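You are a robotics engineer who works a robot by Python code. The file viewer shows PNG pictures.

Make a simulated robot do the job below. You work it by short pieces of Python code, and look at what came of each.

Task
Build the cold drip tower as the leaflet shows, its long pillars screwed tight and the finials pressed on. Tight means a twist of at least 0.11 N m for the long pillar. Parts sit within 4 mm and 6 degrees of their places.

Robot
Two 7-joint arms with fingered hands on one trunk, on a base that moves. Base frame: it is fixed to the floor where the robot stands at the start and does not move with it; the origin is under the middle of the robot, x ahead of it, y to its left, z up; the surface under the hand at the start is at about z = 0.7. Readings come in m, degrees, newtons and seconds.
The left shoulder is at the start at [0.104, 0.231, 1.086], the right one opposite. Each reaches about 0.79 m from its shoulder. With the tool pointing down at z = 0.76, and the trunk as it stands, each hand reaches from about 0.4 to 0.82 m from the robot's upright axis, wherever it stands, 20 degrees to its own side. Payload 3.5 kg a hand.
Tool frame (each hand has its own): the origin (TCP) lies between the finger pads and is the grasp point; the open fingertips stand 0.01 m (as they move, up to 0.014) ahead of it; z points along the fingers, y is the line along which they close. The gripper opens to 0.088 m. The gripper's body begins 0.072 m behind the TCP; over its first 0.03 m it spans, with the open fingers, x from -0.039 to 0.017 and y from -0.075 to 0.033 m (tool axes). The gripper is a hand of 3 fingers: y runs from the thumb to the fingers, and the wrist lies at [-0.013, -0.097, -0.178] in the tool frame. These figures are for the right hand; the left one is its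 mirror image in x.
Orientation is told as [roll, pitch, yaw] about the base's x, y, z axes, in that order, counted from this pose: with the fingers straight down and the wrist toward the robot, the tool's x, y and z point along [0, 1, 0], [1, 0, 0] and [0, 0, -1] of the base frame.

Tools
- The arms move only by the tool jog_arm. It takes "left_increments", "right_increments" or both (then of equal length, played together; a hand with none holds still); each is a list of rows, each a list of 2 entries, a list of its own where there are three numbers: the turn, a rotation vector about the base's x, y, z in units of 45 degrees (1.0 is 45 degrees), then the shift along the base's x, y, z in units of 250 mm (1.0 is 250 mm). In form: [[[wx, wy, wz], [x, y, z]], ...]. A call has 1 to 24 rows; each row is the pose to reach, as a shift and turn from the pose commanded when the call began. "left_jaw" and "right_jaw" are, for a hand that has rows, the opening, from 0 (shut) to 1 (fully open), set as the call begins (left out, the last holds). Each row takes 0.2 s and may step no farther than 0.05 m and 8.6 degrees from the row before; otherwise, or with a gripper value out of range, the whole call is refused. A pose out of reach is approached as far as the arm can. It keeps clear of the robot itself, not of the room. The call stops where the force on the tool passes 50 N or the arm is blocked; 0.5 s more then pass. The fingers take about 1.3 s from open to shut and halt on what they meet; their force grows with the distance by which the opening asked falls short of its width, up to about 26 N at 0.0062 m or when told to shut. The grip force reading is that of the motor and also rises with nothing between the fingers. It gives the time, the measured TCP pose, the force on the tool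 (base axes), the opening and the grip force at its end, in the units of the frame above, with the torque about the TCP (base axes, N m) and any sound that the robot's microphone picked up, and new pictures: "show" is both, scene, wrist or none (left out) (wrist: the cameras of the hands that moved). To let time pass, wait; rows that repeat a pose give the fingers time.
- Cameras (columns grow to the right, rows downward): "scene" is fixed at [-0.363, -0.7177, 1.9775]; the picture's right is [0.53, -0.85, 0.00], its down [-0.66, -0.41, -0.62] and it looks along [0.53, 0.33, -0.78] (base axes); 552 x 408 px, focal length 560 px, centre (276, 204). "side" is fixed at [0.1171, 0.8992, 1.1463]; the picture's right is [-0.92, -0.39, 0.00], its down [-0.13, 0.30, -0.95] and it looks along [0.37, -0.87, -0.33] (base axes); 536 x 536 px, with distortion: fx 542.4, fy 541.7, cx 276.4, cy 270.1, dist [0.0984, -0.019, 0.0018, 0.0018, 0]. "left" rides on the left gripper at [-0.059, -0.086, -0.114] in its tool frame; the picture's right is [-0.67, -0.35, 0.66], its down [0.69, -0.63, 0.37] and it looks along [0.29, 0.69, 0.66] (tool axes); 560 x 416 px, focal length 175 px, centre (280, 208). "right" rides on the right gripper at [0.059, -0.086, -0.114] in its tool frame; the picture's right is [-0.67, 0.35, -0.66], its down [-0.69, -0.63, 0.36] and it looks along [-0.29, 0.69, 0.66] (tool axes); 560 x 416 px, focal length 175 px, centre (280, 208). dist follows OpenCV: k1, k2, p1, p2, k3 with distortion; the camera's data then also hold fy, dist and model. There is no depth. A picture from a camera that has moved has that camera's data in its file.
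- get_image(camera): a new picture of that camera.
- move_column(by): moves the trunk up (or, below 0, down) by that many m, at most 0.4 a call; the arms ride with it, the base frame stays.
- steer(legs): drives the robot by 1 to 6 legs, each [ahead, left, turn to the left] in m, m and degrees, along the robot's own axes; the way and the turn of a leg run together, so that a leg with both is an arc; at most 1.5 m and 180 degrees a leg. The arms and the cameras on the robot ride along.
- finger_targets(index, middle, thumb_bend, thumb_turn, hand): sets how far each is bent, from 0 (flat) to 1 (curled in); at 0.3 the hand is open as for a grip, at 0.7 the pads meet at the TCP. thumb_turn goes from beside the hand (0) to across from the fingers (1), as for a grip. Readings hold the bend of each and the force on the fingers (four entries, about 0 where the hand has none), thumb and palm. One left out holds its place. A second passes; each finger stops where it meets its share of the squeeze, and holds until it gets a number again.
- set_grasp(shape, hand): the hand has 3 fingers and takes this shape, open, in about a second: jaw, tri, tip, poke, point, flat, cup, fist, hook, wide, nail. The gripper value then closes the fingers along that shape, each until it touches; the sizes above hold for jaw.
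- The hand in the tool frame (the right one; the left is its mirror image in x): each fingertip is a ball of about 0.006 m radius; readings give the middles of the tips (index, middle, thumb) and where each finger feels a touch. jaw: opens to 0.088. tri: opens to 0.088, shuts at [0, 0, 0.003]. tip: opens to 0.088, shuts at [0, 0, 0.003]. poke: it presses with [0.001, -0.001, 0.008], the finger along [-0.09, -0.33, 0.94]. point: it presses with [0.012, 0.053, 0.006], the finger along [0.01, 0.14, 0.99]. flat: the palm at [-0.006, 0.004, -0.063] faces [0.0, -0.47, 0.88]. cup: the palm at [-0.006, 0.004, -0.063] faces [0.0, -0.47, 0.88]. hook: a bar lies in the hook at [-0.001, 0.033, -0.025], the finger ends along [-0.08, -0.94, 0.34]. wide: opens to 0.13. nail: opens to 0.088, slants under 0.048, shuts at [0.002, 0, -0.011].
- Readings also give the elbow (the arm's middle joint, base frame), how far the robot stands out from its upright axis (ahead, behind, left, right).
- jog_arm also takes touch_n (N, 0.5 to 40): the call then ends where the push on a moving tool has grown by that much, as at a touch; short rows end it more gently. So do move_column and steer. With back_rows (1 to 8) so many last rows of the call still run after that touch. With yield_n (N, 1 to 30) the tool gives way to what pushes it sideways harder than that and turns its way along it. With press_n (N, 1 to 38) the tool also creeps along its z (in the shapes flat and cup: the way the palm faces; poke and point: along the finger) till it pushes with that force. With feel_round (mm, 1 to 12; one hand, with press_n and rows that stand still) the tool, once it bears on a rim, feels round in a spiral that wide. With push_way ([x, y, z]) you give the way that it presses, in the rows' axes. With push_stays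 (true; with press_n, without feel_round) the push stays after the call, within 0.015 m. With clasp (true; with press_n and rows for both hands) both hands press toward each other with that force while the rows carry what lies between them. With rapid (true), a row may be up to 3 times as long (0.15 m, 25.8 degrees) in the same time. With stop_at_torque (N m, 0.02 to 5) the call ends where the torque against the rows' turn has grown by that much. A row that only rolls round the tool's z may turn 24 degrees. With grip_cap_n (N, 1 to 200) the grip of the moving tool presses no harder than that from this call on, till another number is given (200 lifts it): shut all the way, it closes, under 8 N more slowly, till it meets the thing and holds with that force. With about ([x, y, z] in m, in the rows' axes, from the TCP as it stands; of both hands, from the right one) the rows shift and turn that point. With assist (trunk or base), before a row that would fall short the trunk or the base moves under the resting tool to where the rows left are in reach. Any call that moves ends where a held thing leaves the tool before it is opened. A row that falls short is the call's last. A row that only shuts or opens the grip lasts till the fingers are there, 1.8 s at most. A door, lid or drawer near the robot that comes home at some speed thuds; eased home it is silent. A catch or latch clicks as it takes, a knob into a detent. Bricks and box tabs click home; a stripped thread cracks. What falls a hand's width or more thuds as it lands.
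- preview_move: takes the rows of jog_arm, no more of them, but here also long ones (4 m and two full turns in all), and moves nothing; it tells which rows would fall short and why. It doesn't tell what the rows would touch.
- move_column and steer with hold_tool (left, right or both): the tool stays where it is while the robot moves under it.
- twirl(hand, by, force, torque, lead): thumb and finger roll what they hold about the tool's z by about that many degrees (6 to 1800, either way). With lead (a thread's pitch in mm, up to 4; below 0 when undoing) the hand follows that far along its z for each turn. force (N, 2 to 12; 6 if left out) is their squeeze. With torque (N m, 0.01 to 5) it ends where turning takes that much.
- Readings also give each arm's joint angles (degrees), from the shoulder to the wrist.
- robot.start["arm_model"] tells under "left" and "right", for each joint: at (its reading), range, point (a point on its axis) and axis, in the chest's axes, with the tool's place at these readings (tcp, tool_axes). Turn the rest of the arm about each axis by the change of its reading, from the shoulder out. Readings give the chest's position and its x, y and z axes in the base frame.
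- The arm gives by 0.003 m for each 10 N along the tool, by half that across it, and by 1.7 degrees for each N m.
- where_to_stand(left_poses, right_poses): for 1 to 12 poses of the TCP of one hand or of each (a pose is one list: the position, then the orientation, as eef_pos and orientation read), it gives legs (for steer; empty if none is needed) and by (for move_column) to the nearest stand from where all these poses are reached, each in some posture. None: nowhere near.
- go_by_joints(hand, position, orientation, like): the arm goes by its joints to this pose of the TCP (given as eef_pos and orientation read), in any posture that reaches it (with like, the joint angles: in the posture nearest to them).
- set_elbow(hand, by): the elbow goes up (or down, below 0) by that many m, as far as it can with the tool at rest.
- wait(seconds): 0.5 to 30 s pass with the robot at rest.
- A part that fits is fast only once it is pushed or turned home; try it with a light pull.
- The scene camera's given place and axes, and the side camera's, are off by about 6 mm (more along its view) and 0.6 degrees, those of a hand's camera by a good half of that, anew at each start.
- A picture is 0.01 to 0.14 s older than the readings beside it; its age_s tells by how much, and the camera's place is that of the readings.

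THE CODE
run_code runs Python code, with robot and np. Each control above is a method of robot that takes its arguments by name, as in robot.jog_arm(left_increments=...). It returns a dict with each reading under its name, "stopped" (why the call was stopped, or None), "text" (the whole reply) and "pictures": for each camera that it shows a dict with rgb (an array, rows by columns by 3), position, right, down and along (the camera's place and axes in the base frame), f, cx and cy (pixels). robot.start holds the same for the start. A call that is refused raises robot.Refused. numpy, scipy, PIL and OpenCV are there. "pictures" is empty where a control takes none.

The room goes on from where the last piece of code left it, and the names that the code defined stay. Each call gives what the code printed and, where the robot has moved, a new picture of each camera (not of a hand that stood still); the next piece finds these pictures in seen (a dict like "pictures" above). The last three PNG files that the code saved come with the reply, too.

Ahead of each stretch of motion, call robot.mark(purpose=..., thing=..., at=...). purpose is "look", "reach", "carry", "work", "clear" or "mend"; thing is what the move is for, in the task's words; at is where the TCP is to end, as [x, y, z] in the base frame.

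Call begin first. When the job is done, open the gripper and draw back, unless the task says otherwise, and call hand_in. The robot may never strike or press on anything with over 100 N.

Request:
begin()

```text
The code runs in /workdir/runs/start0.
time: 0.0
left_eef_pos: [0.4737, -0.005, 1.0379]
left_orientation: [-0.1, 0.1, -0.1]
left_wrist_force: [-0.5, -0.3, -0.2]
left_moment: [0.01, -0.02, -0.01]
left_opening: 0.0877
left_gripper_force: 0.1
left_shape: jaw
left_bend: [0.3, 0.3, 0.3, 0.97]
left_finger forces: [0.0, 0.0, 0.1, 0.1, 0.0, 0.0]
left_fingertips: [[-0.0054, 0.0482, 0.0027], [0.0084, 0.0502, 0.0029], [0.0002, -0.0496, 0.0015]]
left_joint angles: [133.1, 47.1, -85.0, 112.9, 114.8, -99.6, 126.5]
left_elbow: [0.3506, 0.2943, 1.2498]
right_eef_pos: [0.3855, -0.4077, 1.0395]
right_orientation: [0.2, 0.0, 0.0]
right_wrist_force: [0.6, 0.3, -1.1]
right_moment: [0.01, -0.01, 0.0]
right_opening: 0.0873
right_gripper_force: 0.2
right_shape: jaw
right_bend: [0.3, 0.3, 0.3, 0.97]
right_finger forces: [0.0, 0.1, 0.0, 0.0, 0.1, 0.0]
right_fingertips: [[0.0048, 0.0488, 0.002], [-0.0095, 0.0501, 0.003], [-0.0002, -0.0493, 0.0012]]
right_joint angles: [60.7, 146.9, -46.3, 129.6, 136.1, -46.9, 25.2]
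right_elbow: [0.0026, -0.4387, 1.2661]
trunk travel left (down, up): [-0.15, 0.305]
robot x, y, heading: [-0.0019, -0.003, -0.2]
stands out: [0.537, 0.234, 0.348, 0.513]
chest position: [0.0459, -0.0015, 1.0671]
chest axes: [[0.9696, 0.0003, -0.2446], [0.0, 1.0, 0.0012], [0.2446, -0.0012, 0.9696]]
at 0 s; pictures: scene, right, left, side
```

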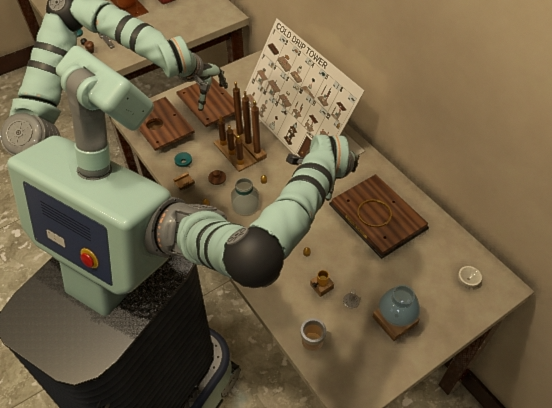

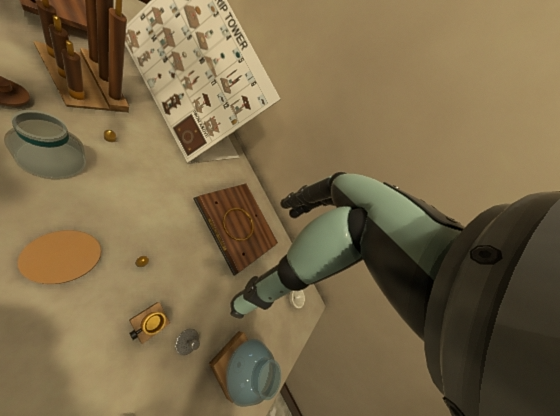

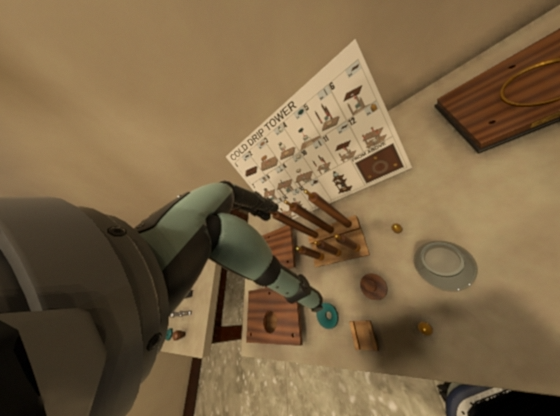

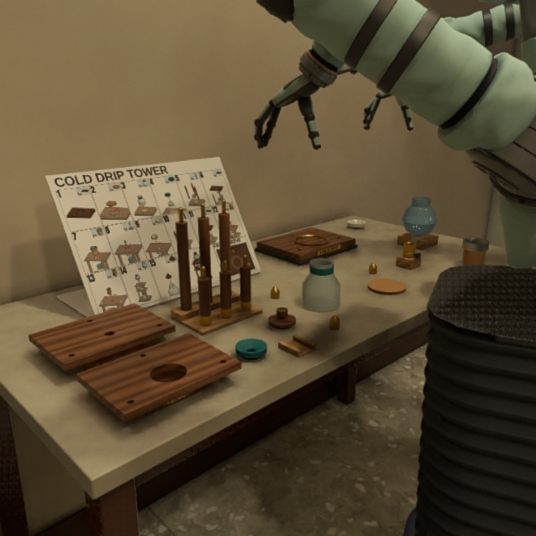

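```python
import os, json
from PIL import Image
print(os.getcwd(), os.listdir('.'))
print(robot.start.keys())
print(robot.start['text'] if 'text' in robot.start else '')
for k,v in robot.start['pictures'].items():
    print(k, {a:(b if a!='rgb' else b.shape) for a,b in v.items()})
print(robot.start['arm_model'])
print([m for m in dir(robot) if not m.startswith('_')])
def crop(img, box, s, name):
    im=Image.fromarray(np.asarray(img).astype(np.uint8)).crop(box)
    im=im.resize((int(im.width*s),int(im.height*s)),Image.LANCZOS); im.save(name); return im
P=robot.start['pictures']
crop(P['scene']['rgb'],(230,5,380,175),6,'a.png')
crop(P['side']['rgb'],(30,140,280,330),5,'b.png')
crop(P['left']['rgb'],(215,30,420,220),5,'c.png')
```

```text
/workdir/runs/start0 ['now.json', '.link', '.new', '.mark', '.shown', 'printed.txt', 'pics']
dict_keys(['stopped', 'text', 'time', 'left_eef_pos', 'left_orientation', 'left_wrist_force', 'left_moment', 'left_opening', 'left_gripper_force', 'left_shape', 'left_bend', 'left_finger forces', 'left_fingertips', 'left_joint angles', 'left_elbow', 'right_eef_pos', 'right_orientation', 'right_wrist_force', 'right_moment', 'right_opening', 'right_gripper_force', 'right_shape', 'right_bend', 'right_finger forces', 'right_fingertips', 'right_joint angles', 'right_elbow', 'trunk travel left (down, up)', 'robot x, y, heading', 'stands out', 'chest position', 'chest axes', 'pictures', 'arm_model'])
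time: 0.0
left_eef_pos: [0.4737, -0.005, 1.0379]
left_orientation: [-0.1, 0.1, -0.1]
left_wrist_force: [-0.5, -0.3, -0.2]
left_moment: [0.01, -0.02, -0.01]
left_opening: 0.0877
left_gripper_force: 0.1
left_shape: jaw
left_bend: [0.3, 0.3, 0.3, 0.97]
left_finger forces: [0.0, 0.0, 0.1, 0.1, 0.0, 0.0]
left_fingertips: [[-0.0054, 0.0482, 0.0027], [0.0084, 0.0502, 0.0029], [0.0002, -0.0496, 0.0015]]
left_joint angles: [133.1, 47.1, -85.0, 112.9, 114.8, -99.6, 126.5]
left_elbow: [0.3506, 0.2943, 1.2498]
right_eef_pos: [0.3855, -0.4077, 1.0395]
right_orientation: [0.2, 0.0, 0.0]
right_wrist_force: [0.6, 0.3, -1.1]
right_moment: [0.01, -0.01, 0.0]
right_opening: 0.0873
right_gripper_force: 0.2
right_shape: jaw
right_bend: [0.3, 0.3, 0.3, 0.97]
right_finger forces: [0.0, 0.1, 0.0, 0.0, 0.1, 0.0]
right_fingertips: [[0.0048, 0.0488, 0.002], [-0.0095, 0.0501, 0.003], [-0.0002, -0.0493, 0.0012]]
right_joint angles: [60.7, 146.9, -46.3, 129.6, 136.1, -46.9, 25.2]
right_elbow: [0.0026, -0.4387, 1.2661]
trunk travel left (down, up): [-0.15, 0.305]
robot x, y, heading: [-0.0019, -0.003, -0.2]
stands out: [0.537, 0.234, 0.348, 0.513]
chest position: [0.0459, -0.0015, 1.0671]
chest axes: [[0.9696, 0.0003, -0.2446], [0.0, 1.0, 0.0012], [0.2446, -0.0012, 0.9696]]
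scene {'position': array([-0.363 , -0.7177,  1.9775]), 'right': array([ 0.5285, -0.8489,  0.    ]), 'down': array([-0.6643, -0.4135, -0.6227]), 'along': array([ 0.5286,  0.3291, -0.7824]), 'f': 560.5, 'cx': 276.0, 'cy': 204.0, 'age_s': 0.087, 'rgb': (408, 552, 3)}
right {'position': array([ 0.3009, -0.3492,  1.1522]), 'right': array([ 0.3472, -0.6693,  0.6568]), 'down': array([-0.6309, -0.685 , -0.3645]), 'along': array([ 0.6938, -0.2879, -0.6601]), 'f': 175.2, 'cx': 280.0, 'cy': 208.0, 'age_s': 0.046, 'rgb': (416, 560, 3)}
left {'position': array([ 0.3874, -0.0638,  1.153 ]), 'right': array([-0.349 , -0.6697, -0.6554]), 'down': array([-0.6313,  0.685 , -0.3637]), 'along': array([ 0.6925,  0.2868, -0.6619]), 'f': 175.2, 'cx': 280.0, 'cy': 208.0, 'age_s': 0.025, 'rgb': (416, 560, 3)}
side {'position': array([0.1171, 0.8992, 1.1463]), 'right': array([-0.9222, -0.3866,  0.    ]), 'down': array([-0.1261,  0.3008, -0.9453]), 'along': array([ 0.3655, -0.8718, -0.3261]), 'f': 542.4, 'cx': 276.4, 'cy': 270.1, 'fy': 541.7, 'dist': array([ 0.0984, -0.019 ,  0.0018,  0.0018,  0.    ]), 'model': 'radial', 'age_s': 0.074, 'rgb': (536, 536, 3)}
{'left': {'at': [133.11, 47.08, -85.0, 112.89, 114.76, -99.6, 126.54], 'range': [[-66.0, 170.0], [-23.0, 147.0], [-147.0, 147.0], [2.0, 144.0], [-164.0, 164.0], [-164.0, 164.0], [-172.0, 172.0]], 'point': [[0.0367, 0.1743, 0.0004], [0.0512, 0.2318, 0.0324], [0.1082, 0.2591, 0.097], [0.2499, 0.2954, 0.2515], [0.2731, 0.2025, 0.2576], [0.2795, 0.0106, 0.2272], [0.3224, 0.0106, 0.1928]], 'axis': [[0.0006, -0.9557, -0.2944], [-0.6854, -0.2147, 0.6957], [-0.631, -0.3017, -0.7148], [0.7145, 0.133, -0.6869], [-0.0331, 0.9871, 0.1567], [-0.8252, 0.5156, -0.2306], [-0.7801, 0.0013, 0.6257]], 'slides': [False, False, False, False, False, False, False], 'tcp':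 [0.4172, -0.0023, 0.0787], 'tool_axes': [[0.0005, 1.0, -0.0016], [0.9692, -0.0001, 0.2465], [0.2465, -0.0016, -0.9692]]}, 'right': {'at': [60.66, 146.9, -46.32, 129.64, 136.06, -46.88, 25.23], 'range': [[-66.0, 170.0], [-23.0, 147.0], [-147.0, 147.0], [2.0, 144.0], [-164.0, 164.0], [-164.0, 164.0], [-172.0, 172.0]], 'point': [[0.0366, -0.1717, 0.0008], [0.0539, -0.2361, 0.0107], [0.0034, -0.2941, 0.0581], [-0.0906, -0.4392, 0.182], [0.0026, -0.4466, 0.2034], [0.1949, -0.4185, 0.2062], [0.2379, -0.4186, 0.1718]], 'axis': [[-0.0011, -0.955, 0.2966], [-0.4876, -0.2585, -0.8339], [-0.5587, -0.6416, 0.5255], [-0.1107, 0.6857, 0.7194], [0.9894, 0.1446, 0.0144], [0.6205, -0.7839, -0.024], [0.7802, -0.0013, -0.6255]], 'slides': [False, False, False, False, False, False, False], 'tcp': [0.3327, -0.4061, 0.0578], 'tool_axes': [[0.0009, 1.0, -0.0011], [0.9691, -0.0006, 0.2467], [0.2467, -0.0013, -0.9691]]}}
['Refused', 'start']
at 0 s; pictures: a.png, b.png, c.png
```

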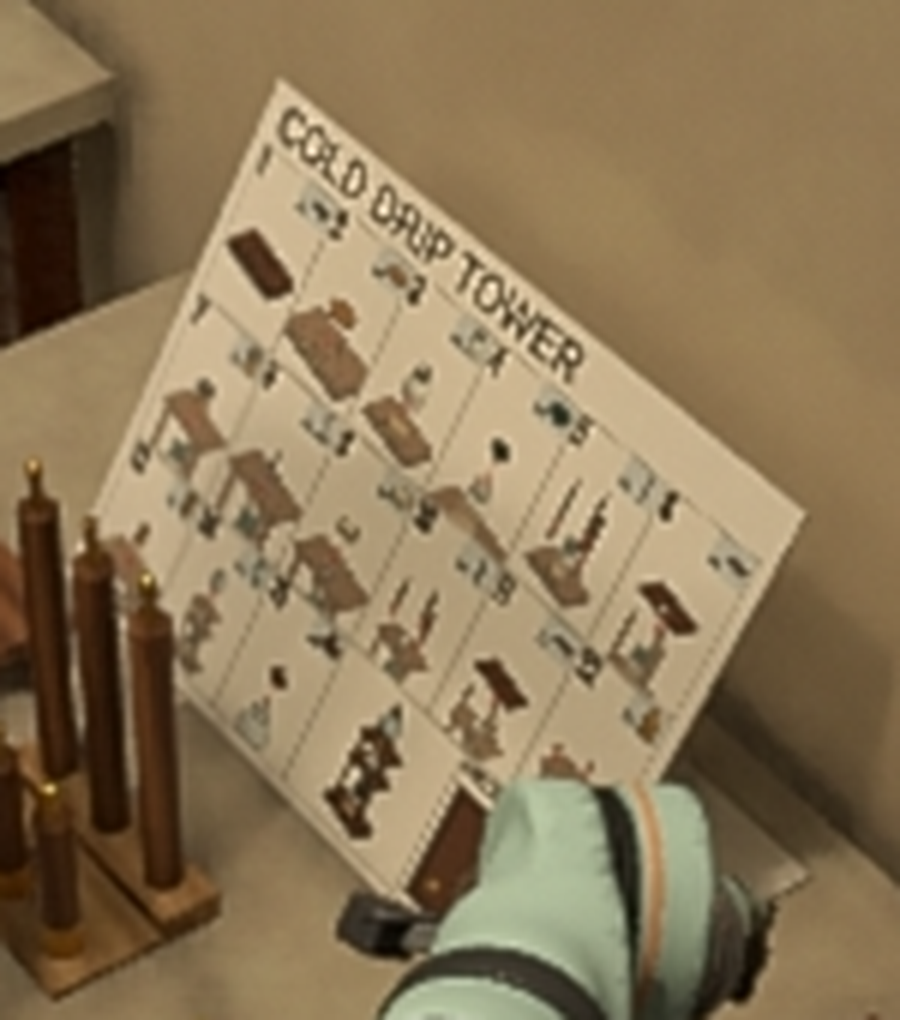

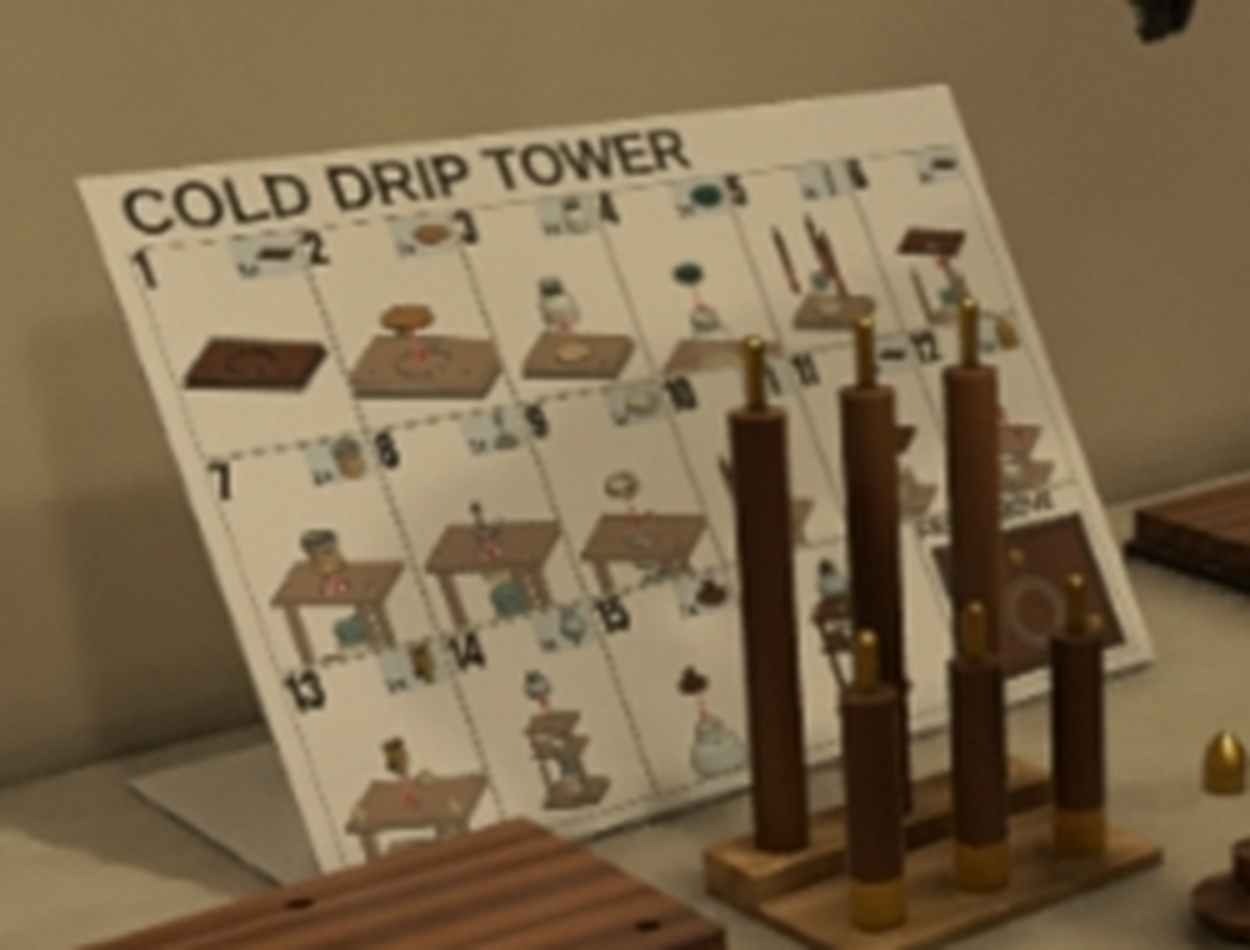

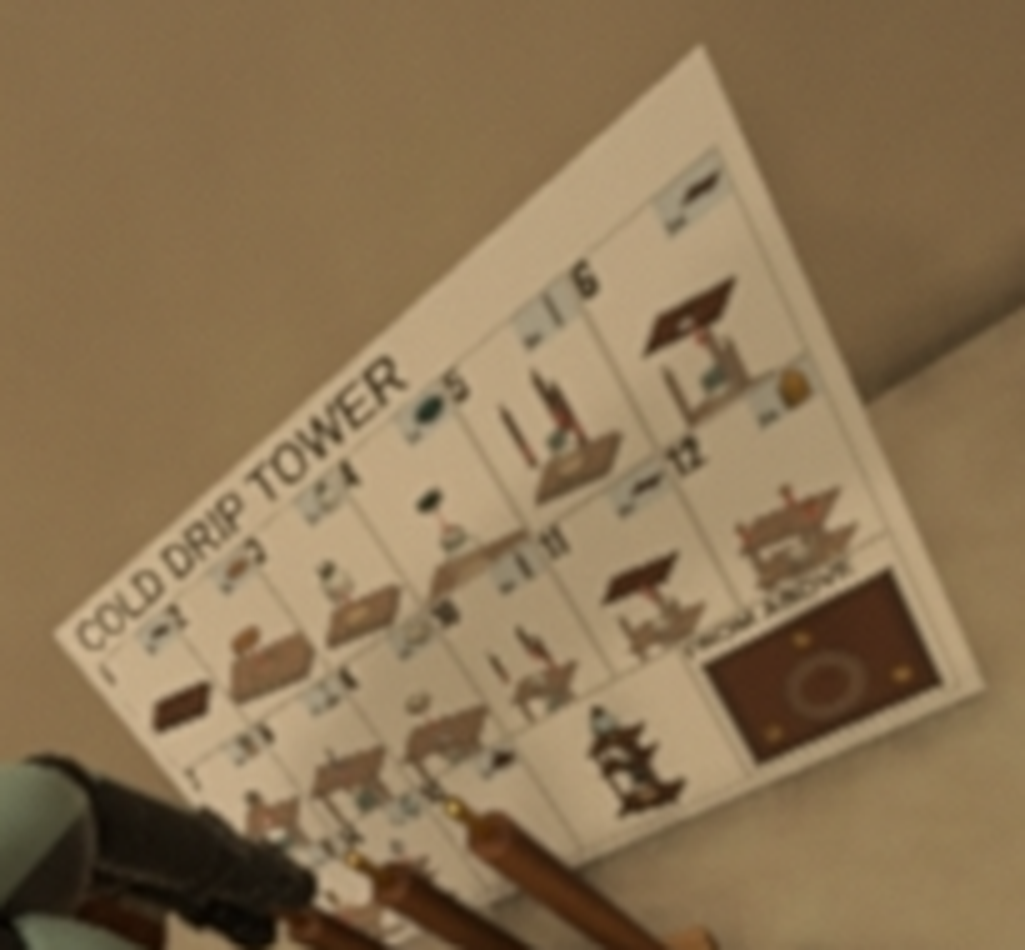

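```python
import cv2, time
def grab(cam,n=1):
    ims=[];p=None
    for i in range(n):
        r=robot.get_image(camera=cam)
        p=r['pictures'][cam]
        ims.append(p['rgb'].astype(float))
    p=dict(p); p['rgb']=np.mean(ims,0)
    return p
t=time.time()
S0={c:grab(c,8) for c in ['scene','side','left','right']}
print(time.time()-t)
def crop(img, box, s, name, gamma=0.8, grid=True):
    a=np.asarray(img).astype(float)
    x0,y0,x1,y1=[int(v) for v in box]
    a=(np.clip(a/255,0,1)**gamma*255)
    M=np.array([[s,0,s*(-x0+0.5)-0.5],[0,s,s*(-y0+0.5)-0.5]],float)
    b=cv2.warpAffine(a.astype(np.float32),M,(int((x1-x0)*s),int((y1-y0)*s)),flags=cv2.INTER_CUBIC)
    b=np.clip(b,0,255).astype(np.uint8)
    if grid:
        st=10 if (x1-x0)<=160 else (20 if (x1-x0)<330 else 50)
        for x in range((x0//st+1)*st,x1,st):
            X=int(round((x-x0+0.5)*s-0.5)); cv2.line(b,(X,0),(X,8),(255,255,0),1); cv2.putText(b,str(x),(X-12,20),0,0.38,(255,255,0),1)
        for y in range((y0//st+1)*st,y1,st):
            Y=int(round((y-y0+0.5)*s-0.5)); cv2.line(b,(0,Y),(8,Y),(255,255,0),1); cv2.putText(b,str(y),(10,Y+4),0,0.38,(255,255,0),1)
    Image.fromarray(b).save(name); return b
crop(S0['scene']['rgb'],(125,65,295,225),7,'a.png')
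crop(S0['scene']['rgb'],(285,165,495,355),6,'b.png')
crop(S0['side']['rgb'],(240,180,500,370),5,'c.png')
```

```text
19.36212968826294
at 0 s; pictures: a.png, b.png, c.png
```

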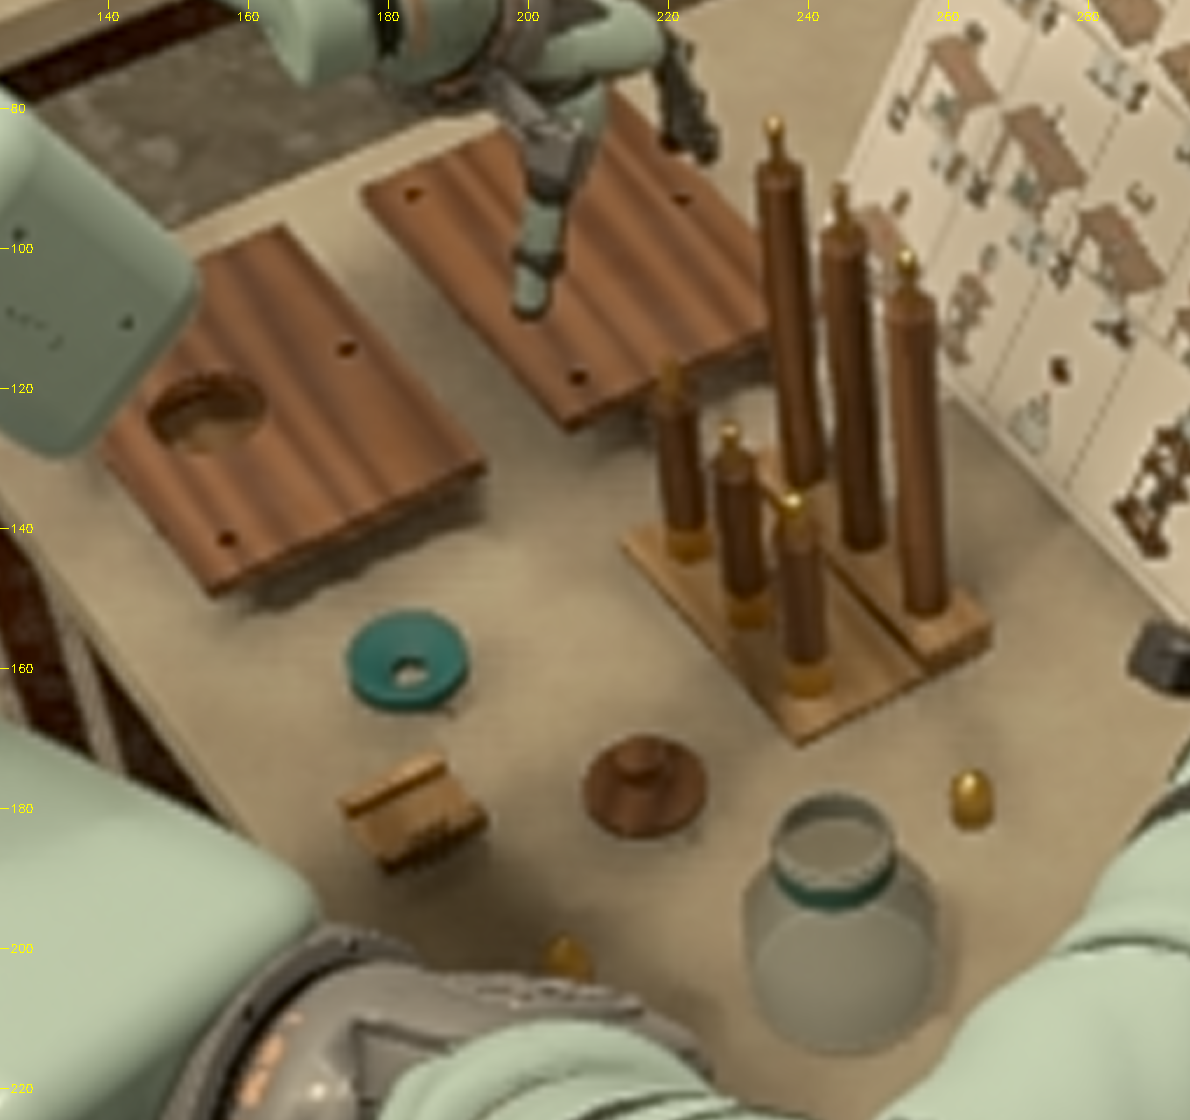

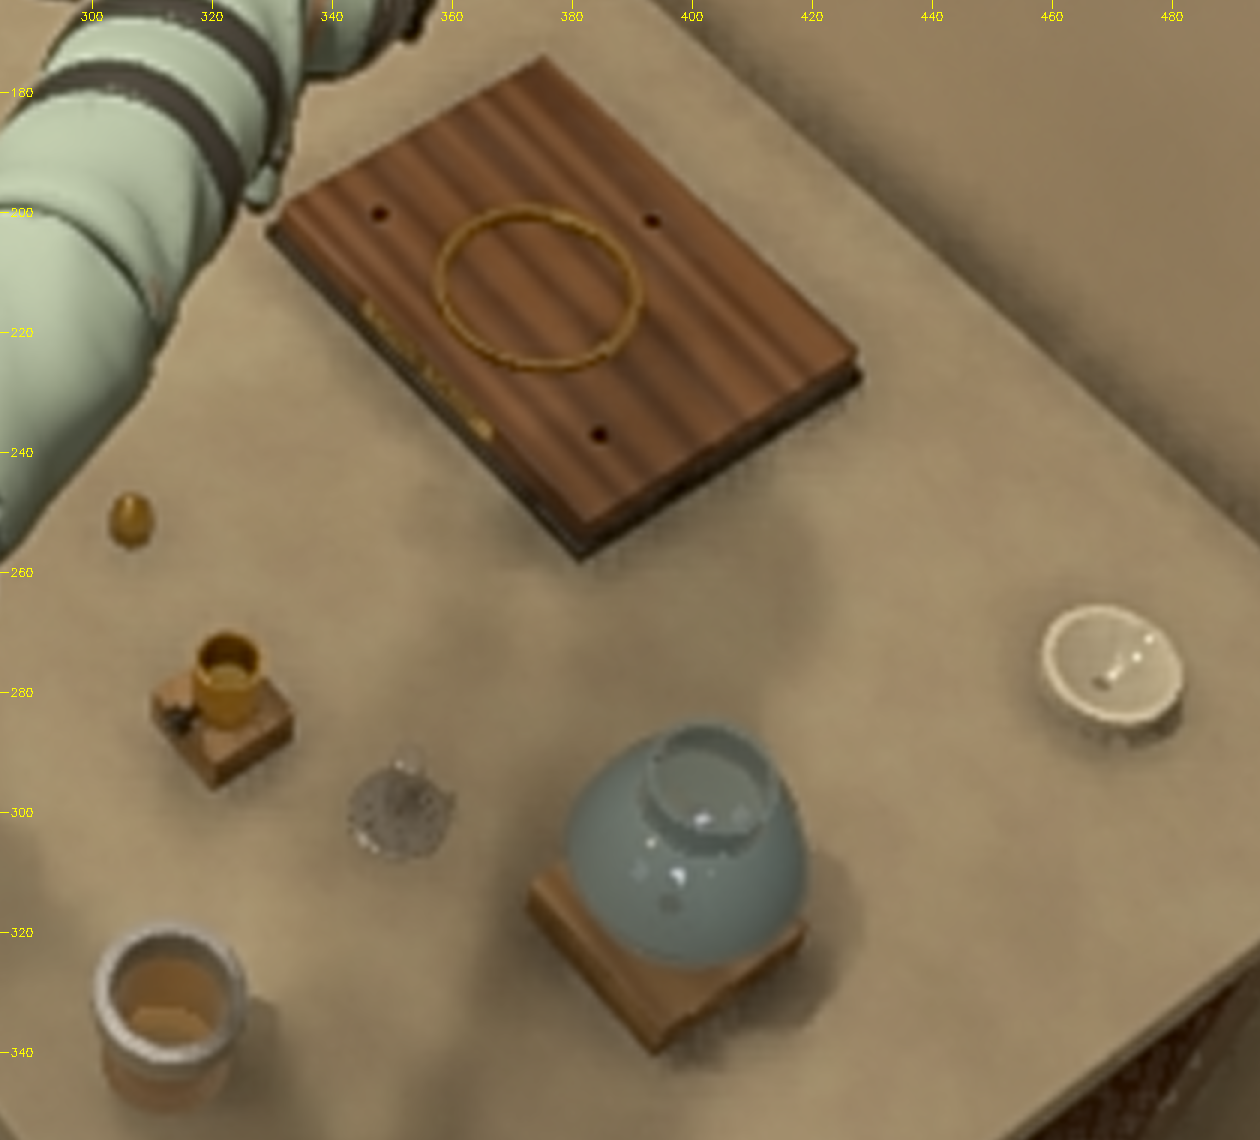

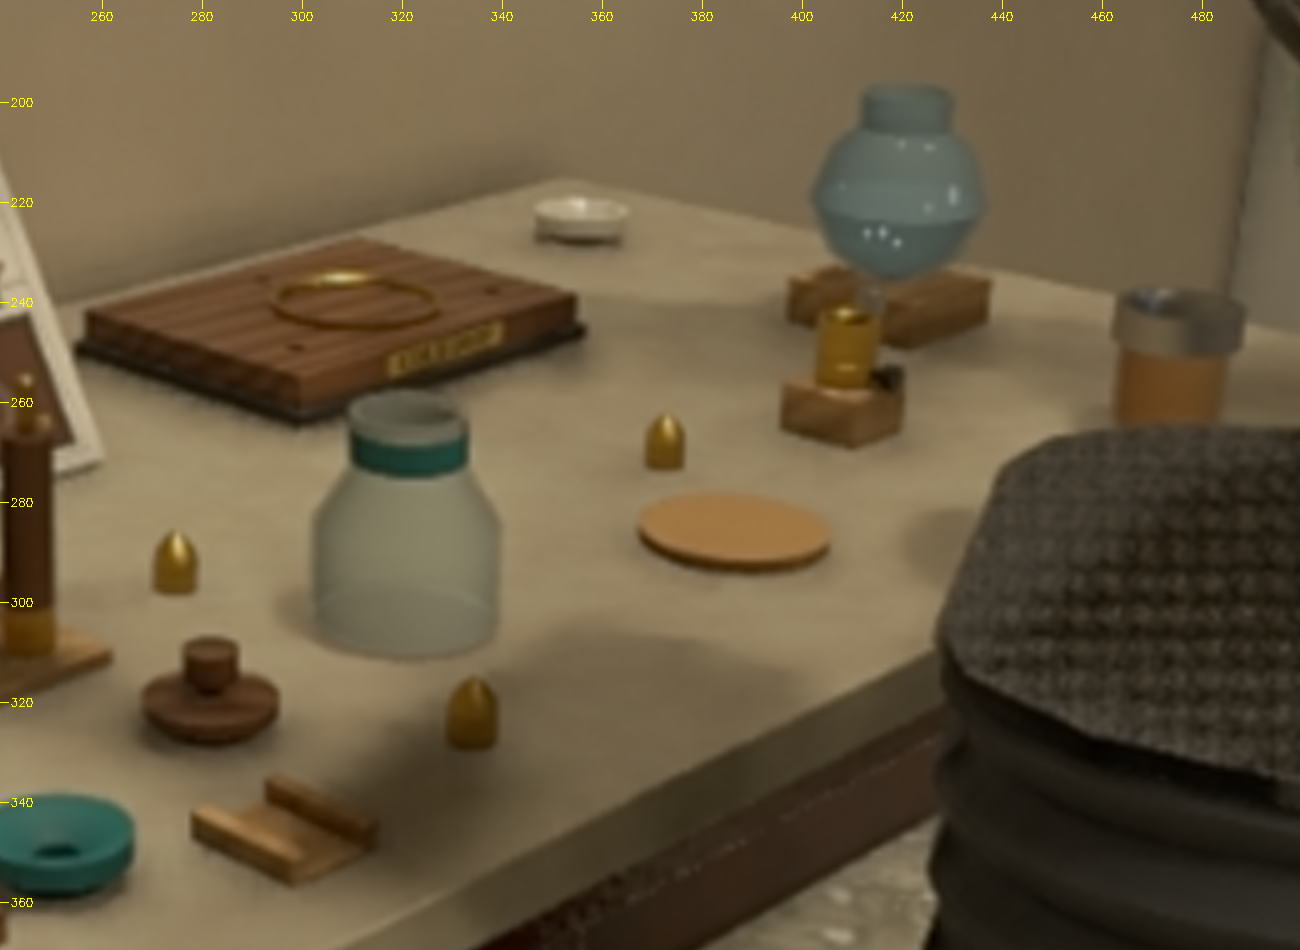

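```python
crop(S0['side']['rgb'],(40,150,270,320),6,'a.png',grid=False)
crop(S0['side']['rgb'],(15,190,320,435),4.5,'b.png')
crop(S0['right']['rgb'],(0,0,340,416),3.5,'c.png')
```

```text
at 0 s; pictures: a.png, b.png, c.png
```

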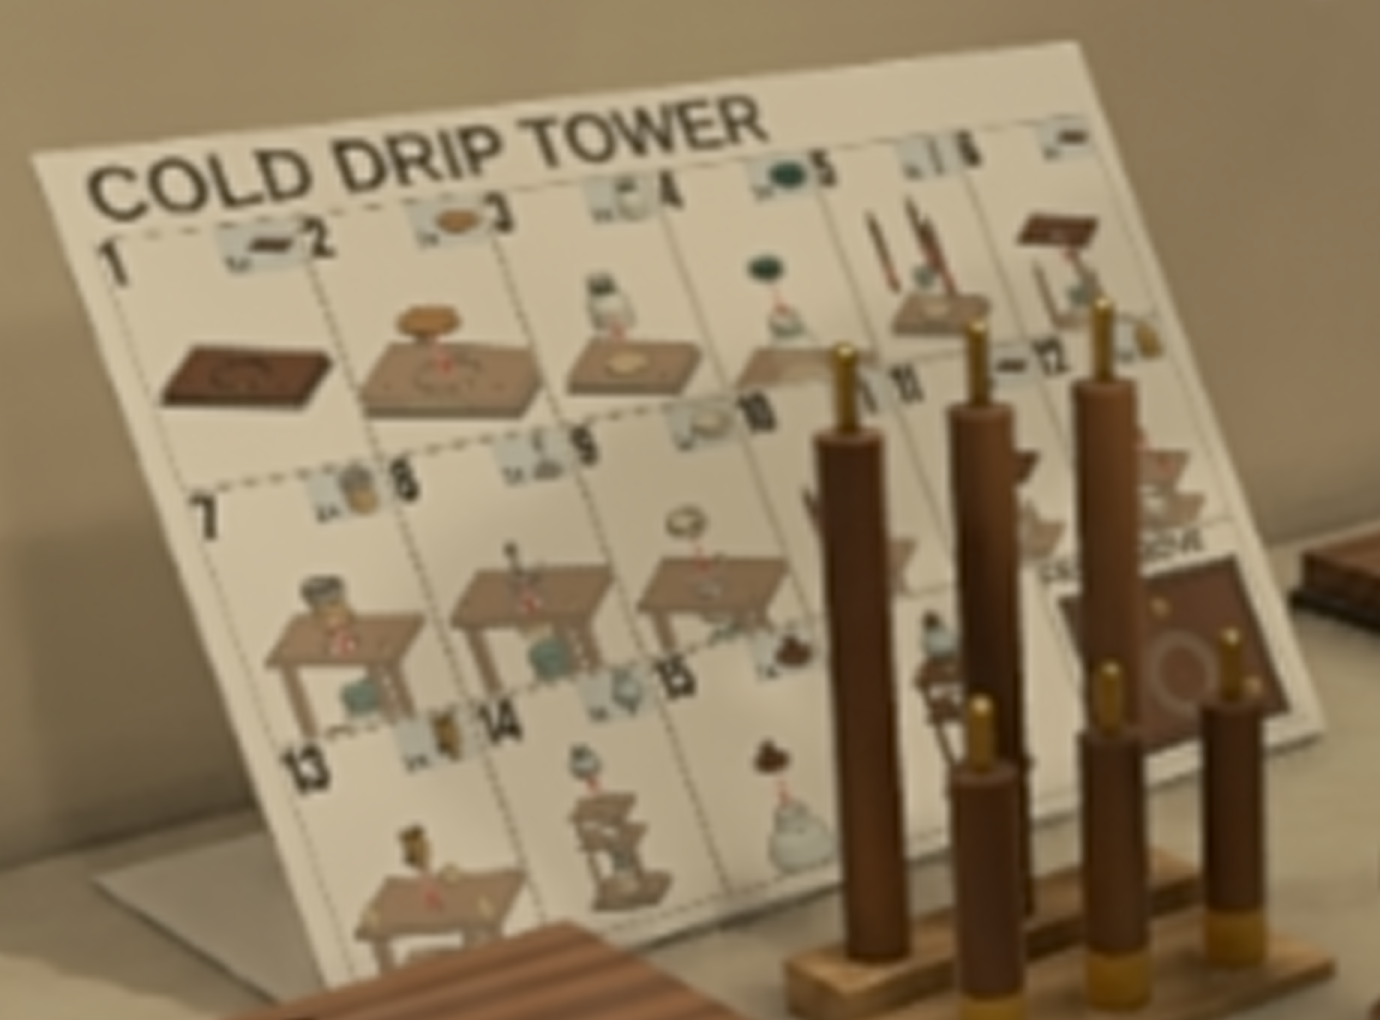

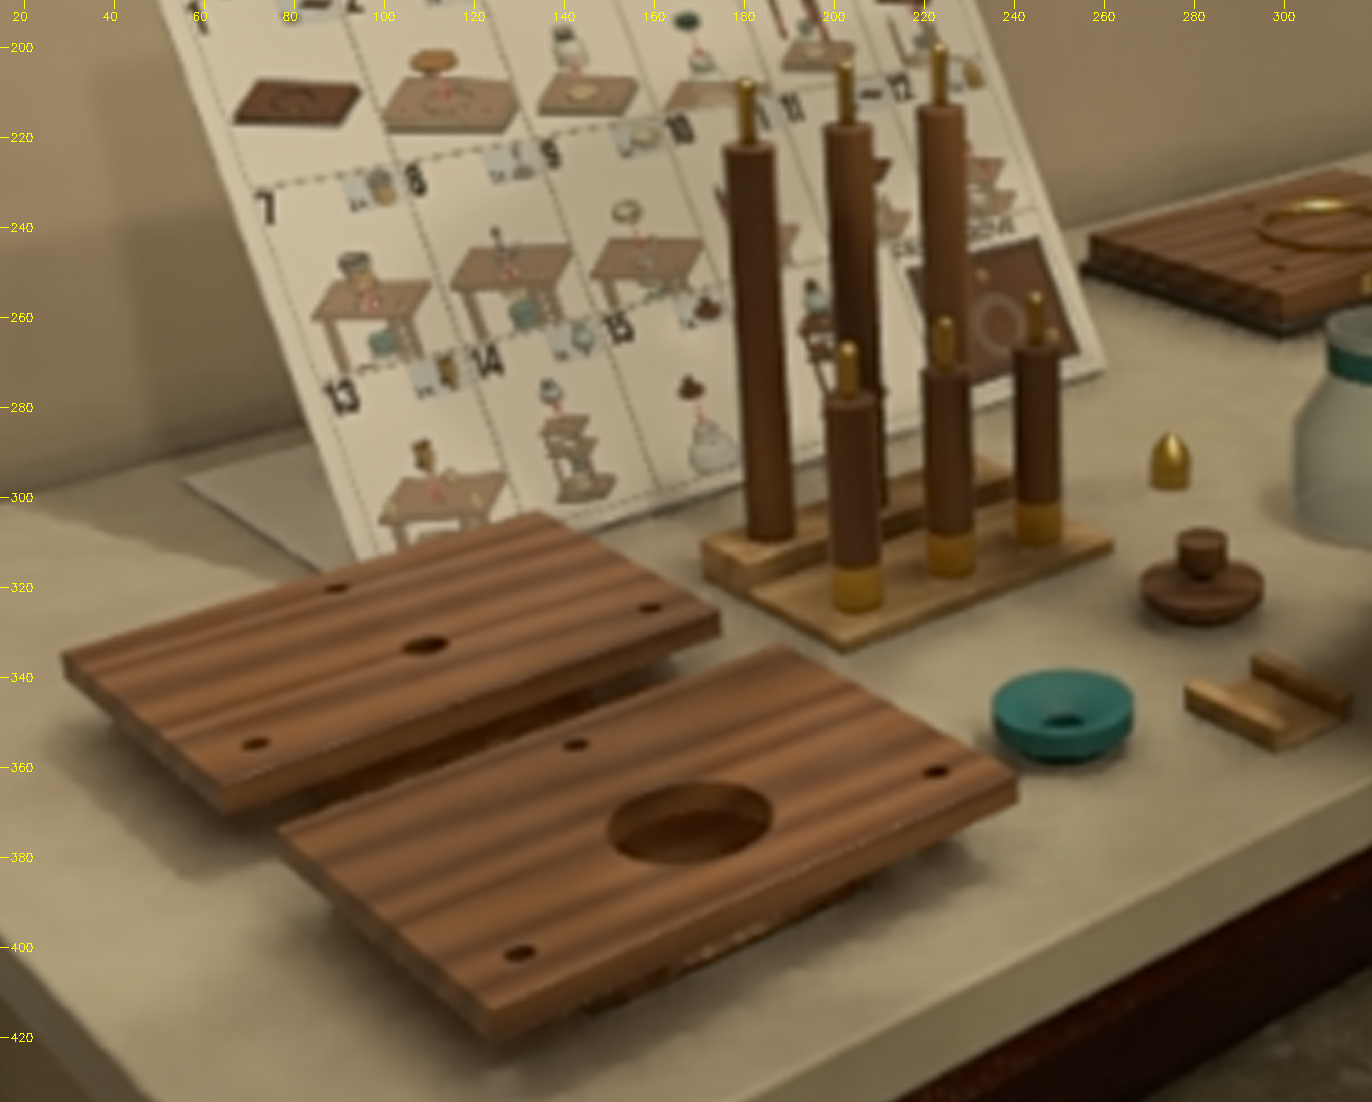

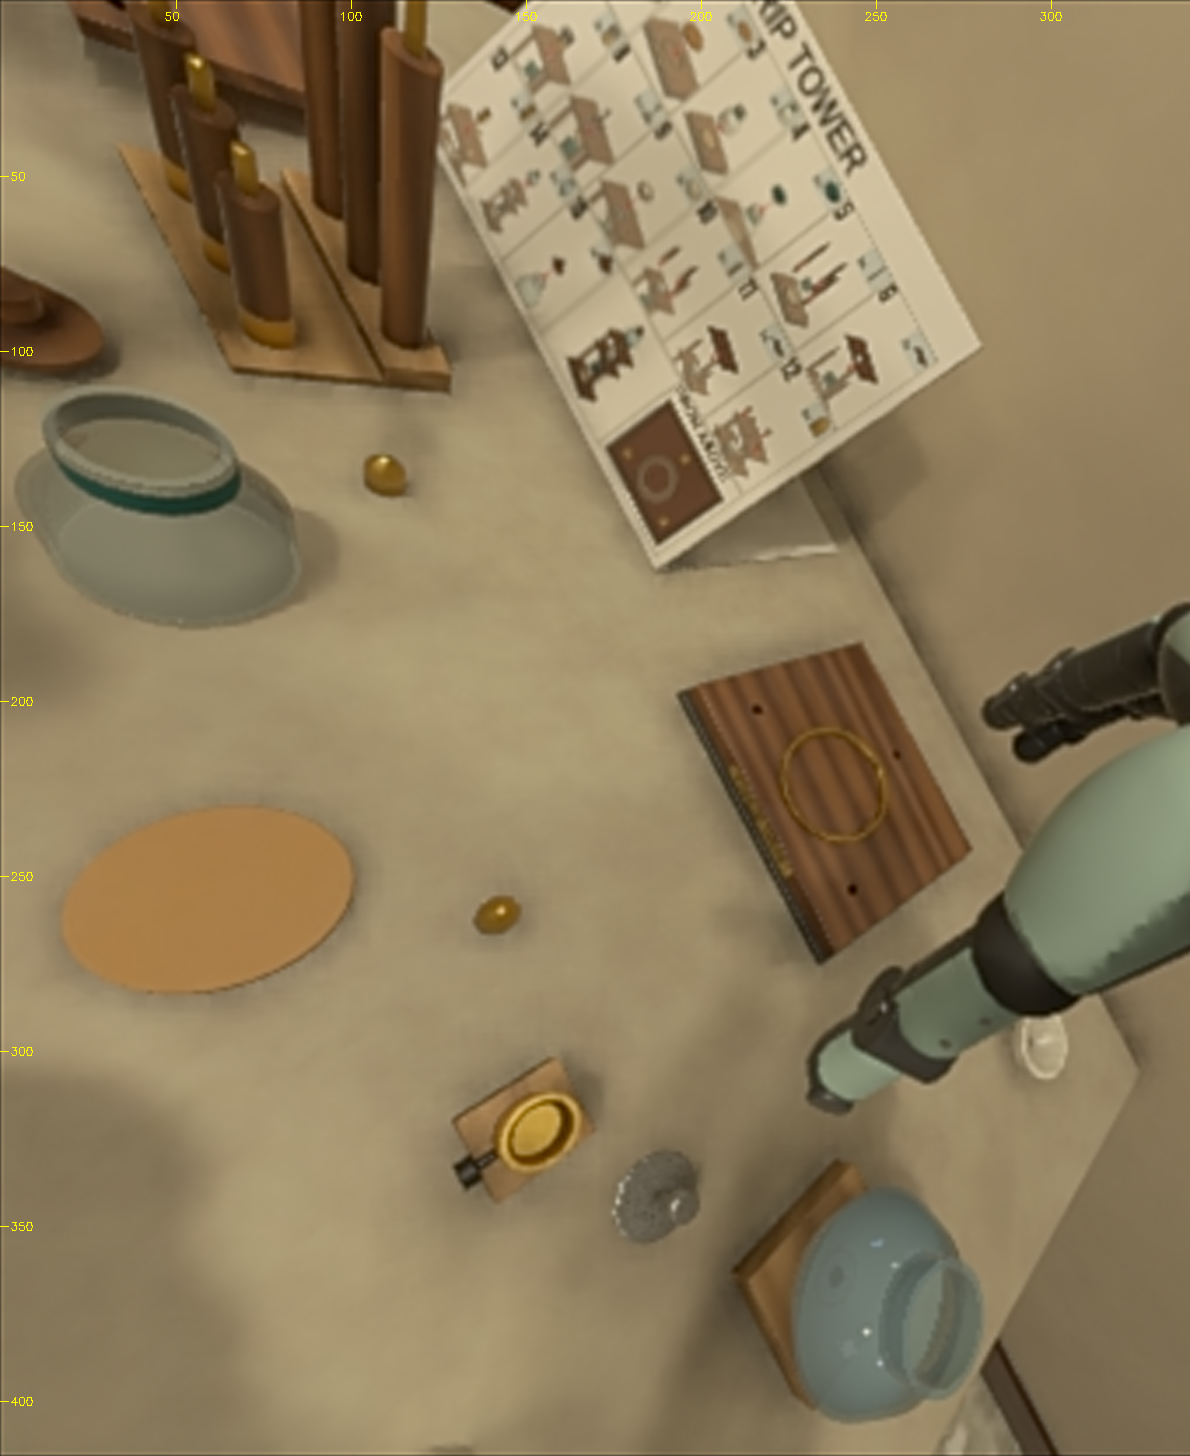

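```python
from scipy.spatial.transform import Rotation as Rot
from scipy.optimize import least_squares
np.set_printoptions(precision=4,suppress=True,linewidth=160)
def camR(c):
    R=np.array([c['right'],c['down'],c['along']],float)
    u,s,vt=np.linalg.svd(R); return u@vt
def proj(c,X):
    X=np.atleast_2d(np.asarray(X,float)); q=(X-c['position'])@camR(c).T
    x=q[:,0]/q[:,2]; y=q[:,1]/q[:,2]
    if 'dist' in c and c['dist'] is not None:
        k1,k2,p1,p2,k3=c['dist']; r2=x*x+y*y; k=1+k1*r2+k2*r2*r2+k3*r2**3
        x,y=x*k+2*p1*x*y+p2*(r2+2*x*x), y*k+p1*(r2+2*y*y)+2*p2*x*y
    o=np.c_[c['f']*x+c['cx'],c.get('fy',c['f'])*y+c['cy']]
    return o-PIXOFF
PIXOFF=0.5
def ray(c,uv):
    u,v=uv[0]+PIXOFF,uv[1]+PIXOFF
    x=(u-c['cx'])/c['f']; y=(v-c['cy'])/c.get('fy',c['f'])
    if 'dist' in c and c['dist'] is not None:
        x,y=cv2.undistortPoints(np.array([[[x,y]]],float),np.eye(3),np.array(c['dist'],float))[0,0]
    d=camR(c).T@np.array([x,y,1.]); return d/np.linalg.norm(d)
def onz(c,uv,z):
    d=ray(c,uv); return c['position']+d*(z-c['position'][2])/d[2]
def tri(obs):
    A=np.zeros((3,3));b=np.zeros(3)
    for c,uv in obs:
        d=ray(c,uv); M=np.eye(3)-np.outer(d,d); A+=M; b+=M@c['position']
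    X=np.linalg.solve(A,b)
    r=least_squares(lambda X:np.concatenate([proj(c,X)[0]-uv for c,uv in obs]),X)
    return r.x, r.fun
crop(S0['left']['rgb'],(230,180,490,360),5,'a.png')
crop(S0['left']['rgb'],(400,0,560,170),6,'b.png')
crop(S0['right']['rgb'],(180,170,300,290),9,'c.png')
```

```text
at 0 s; pictures: a.png, b.png, c.png
```

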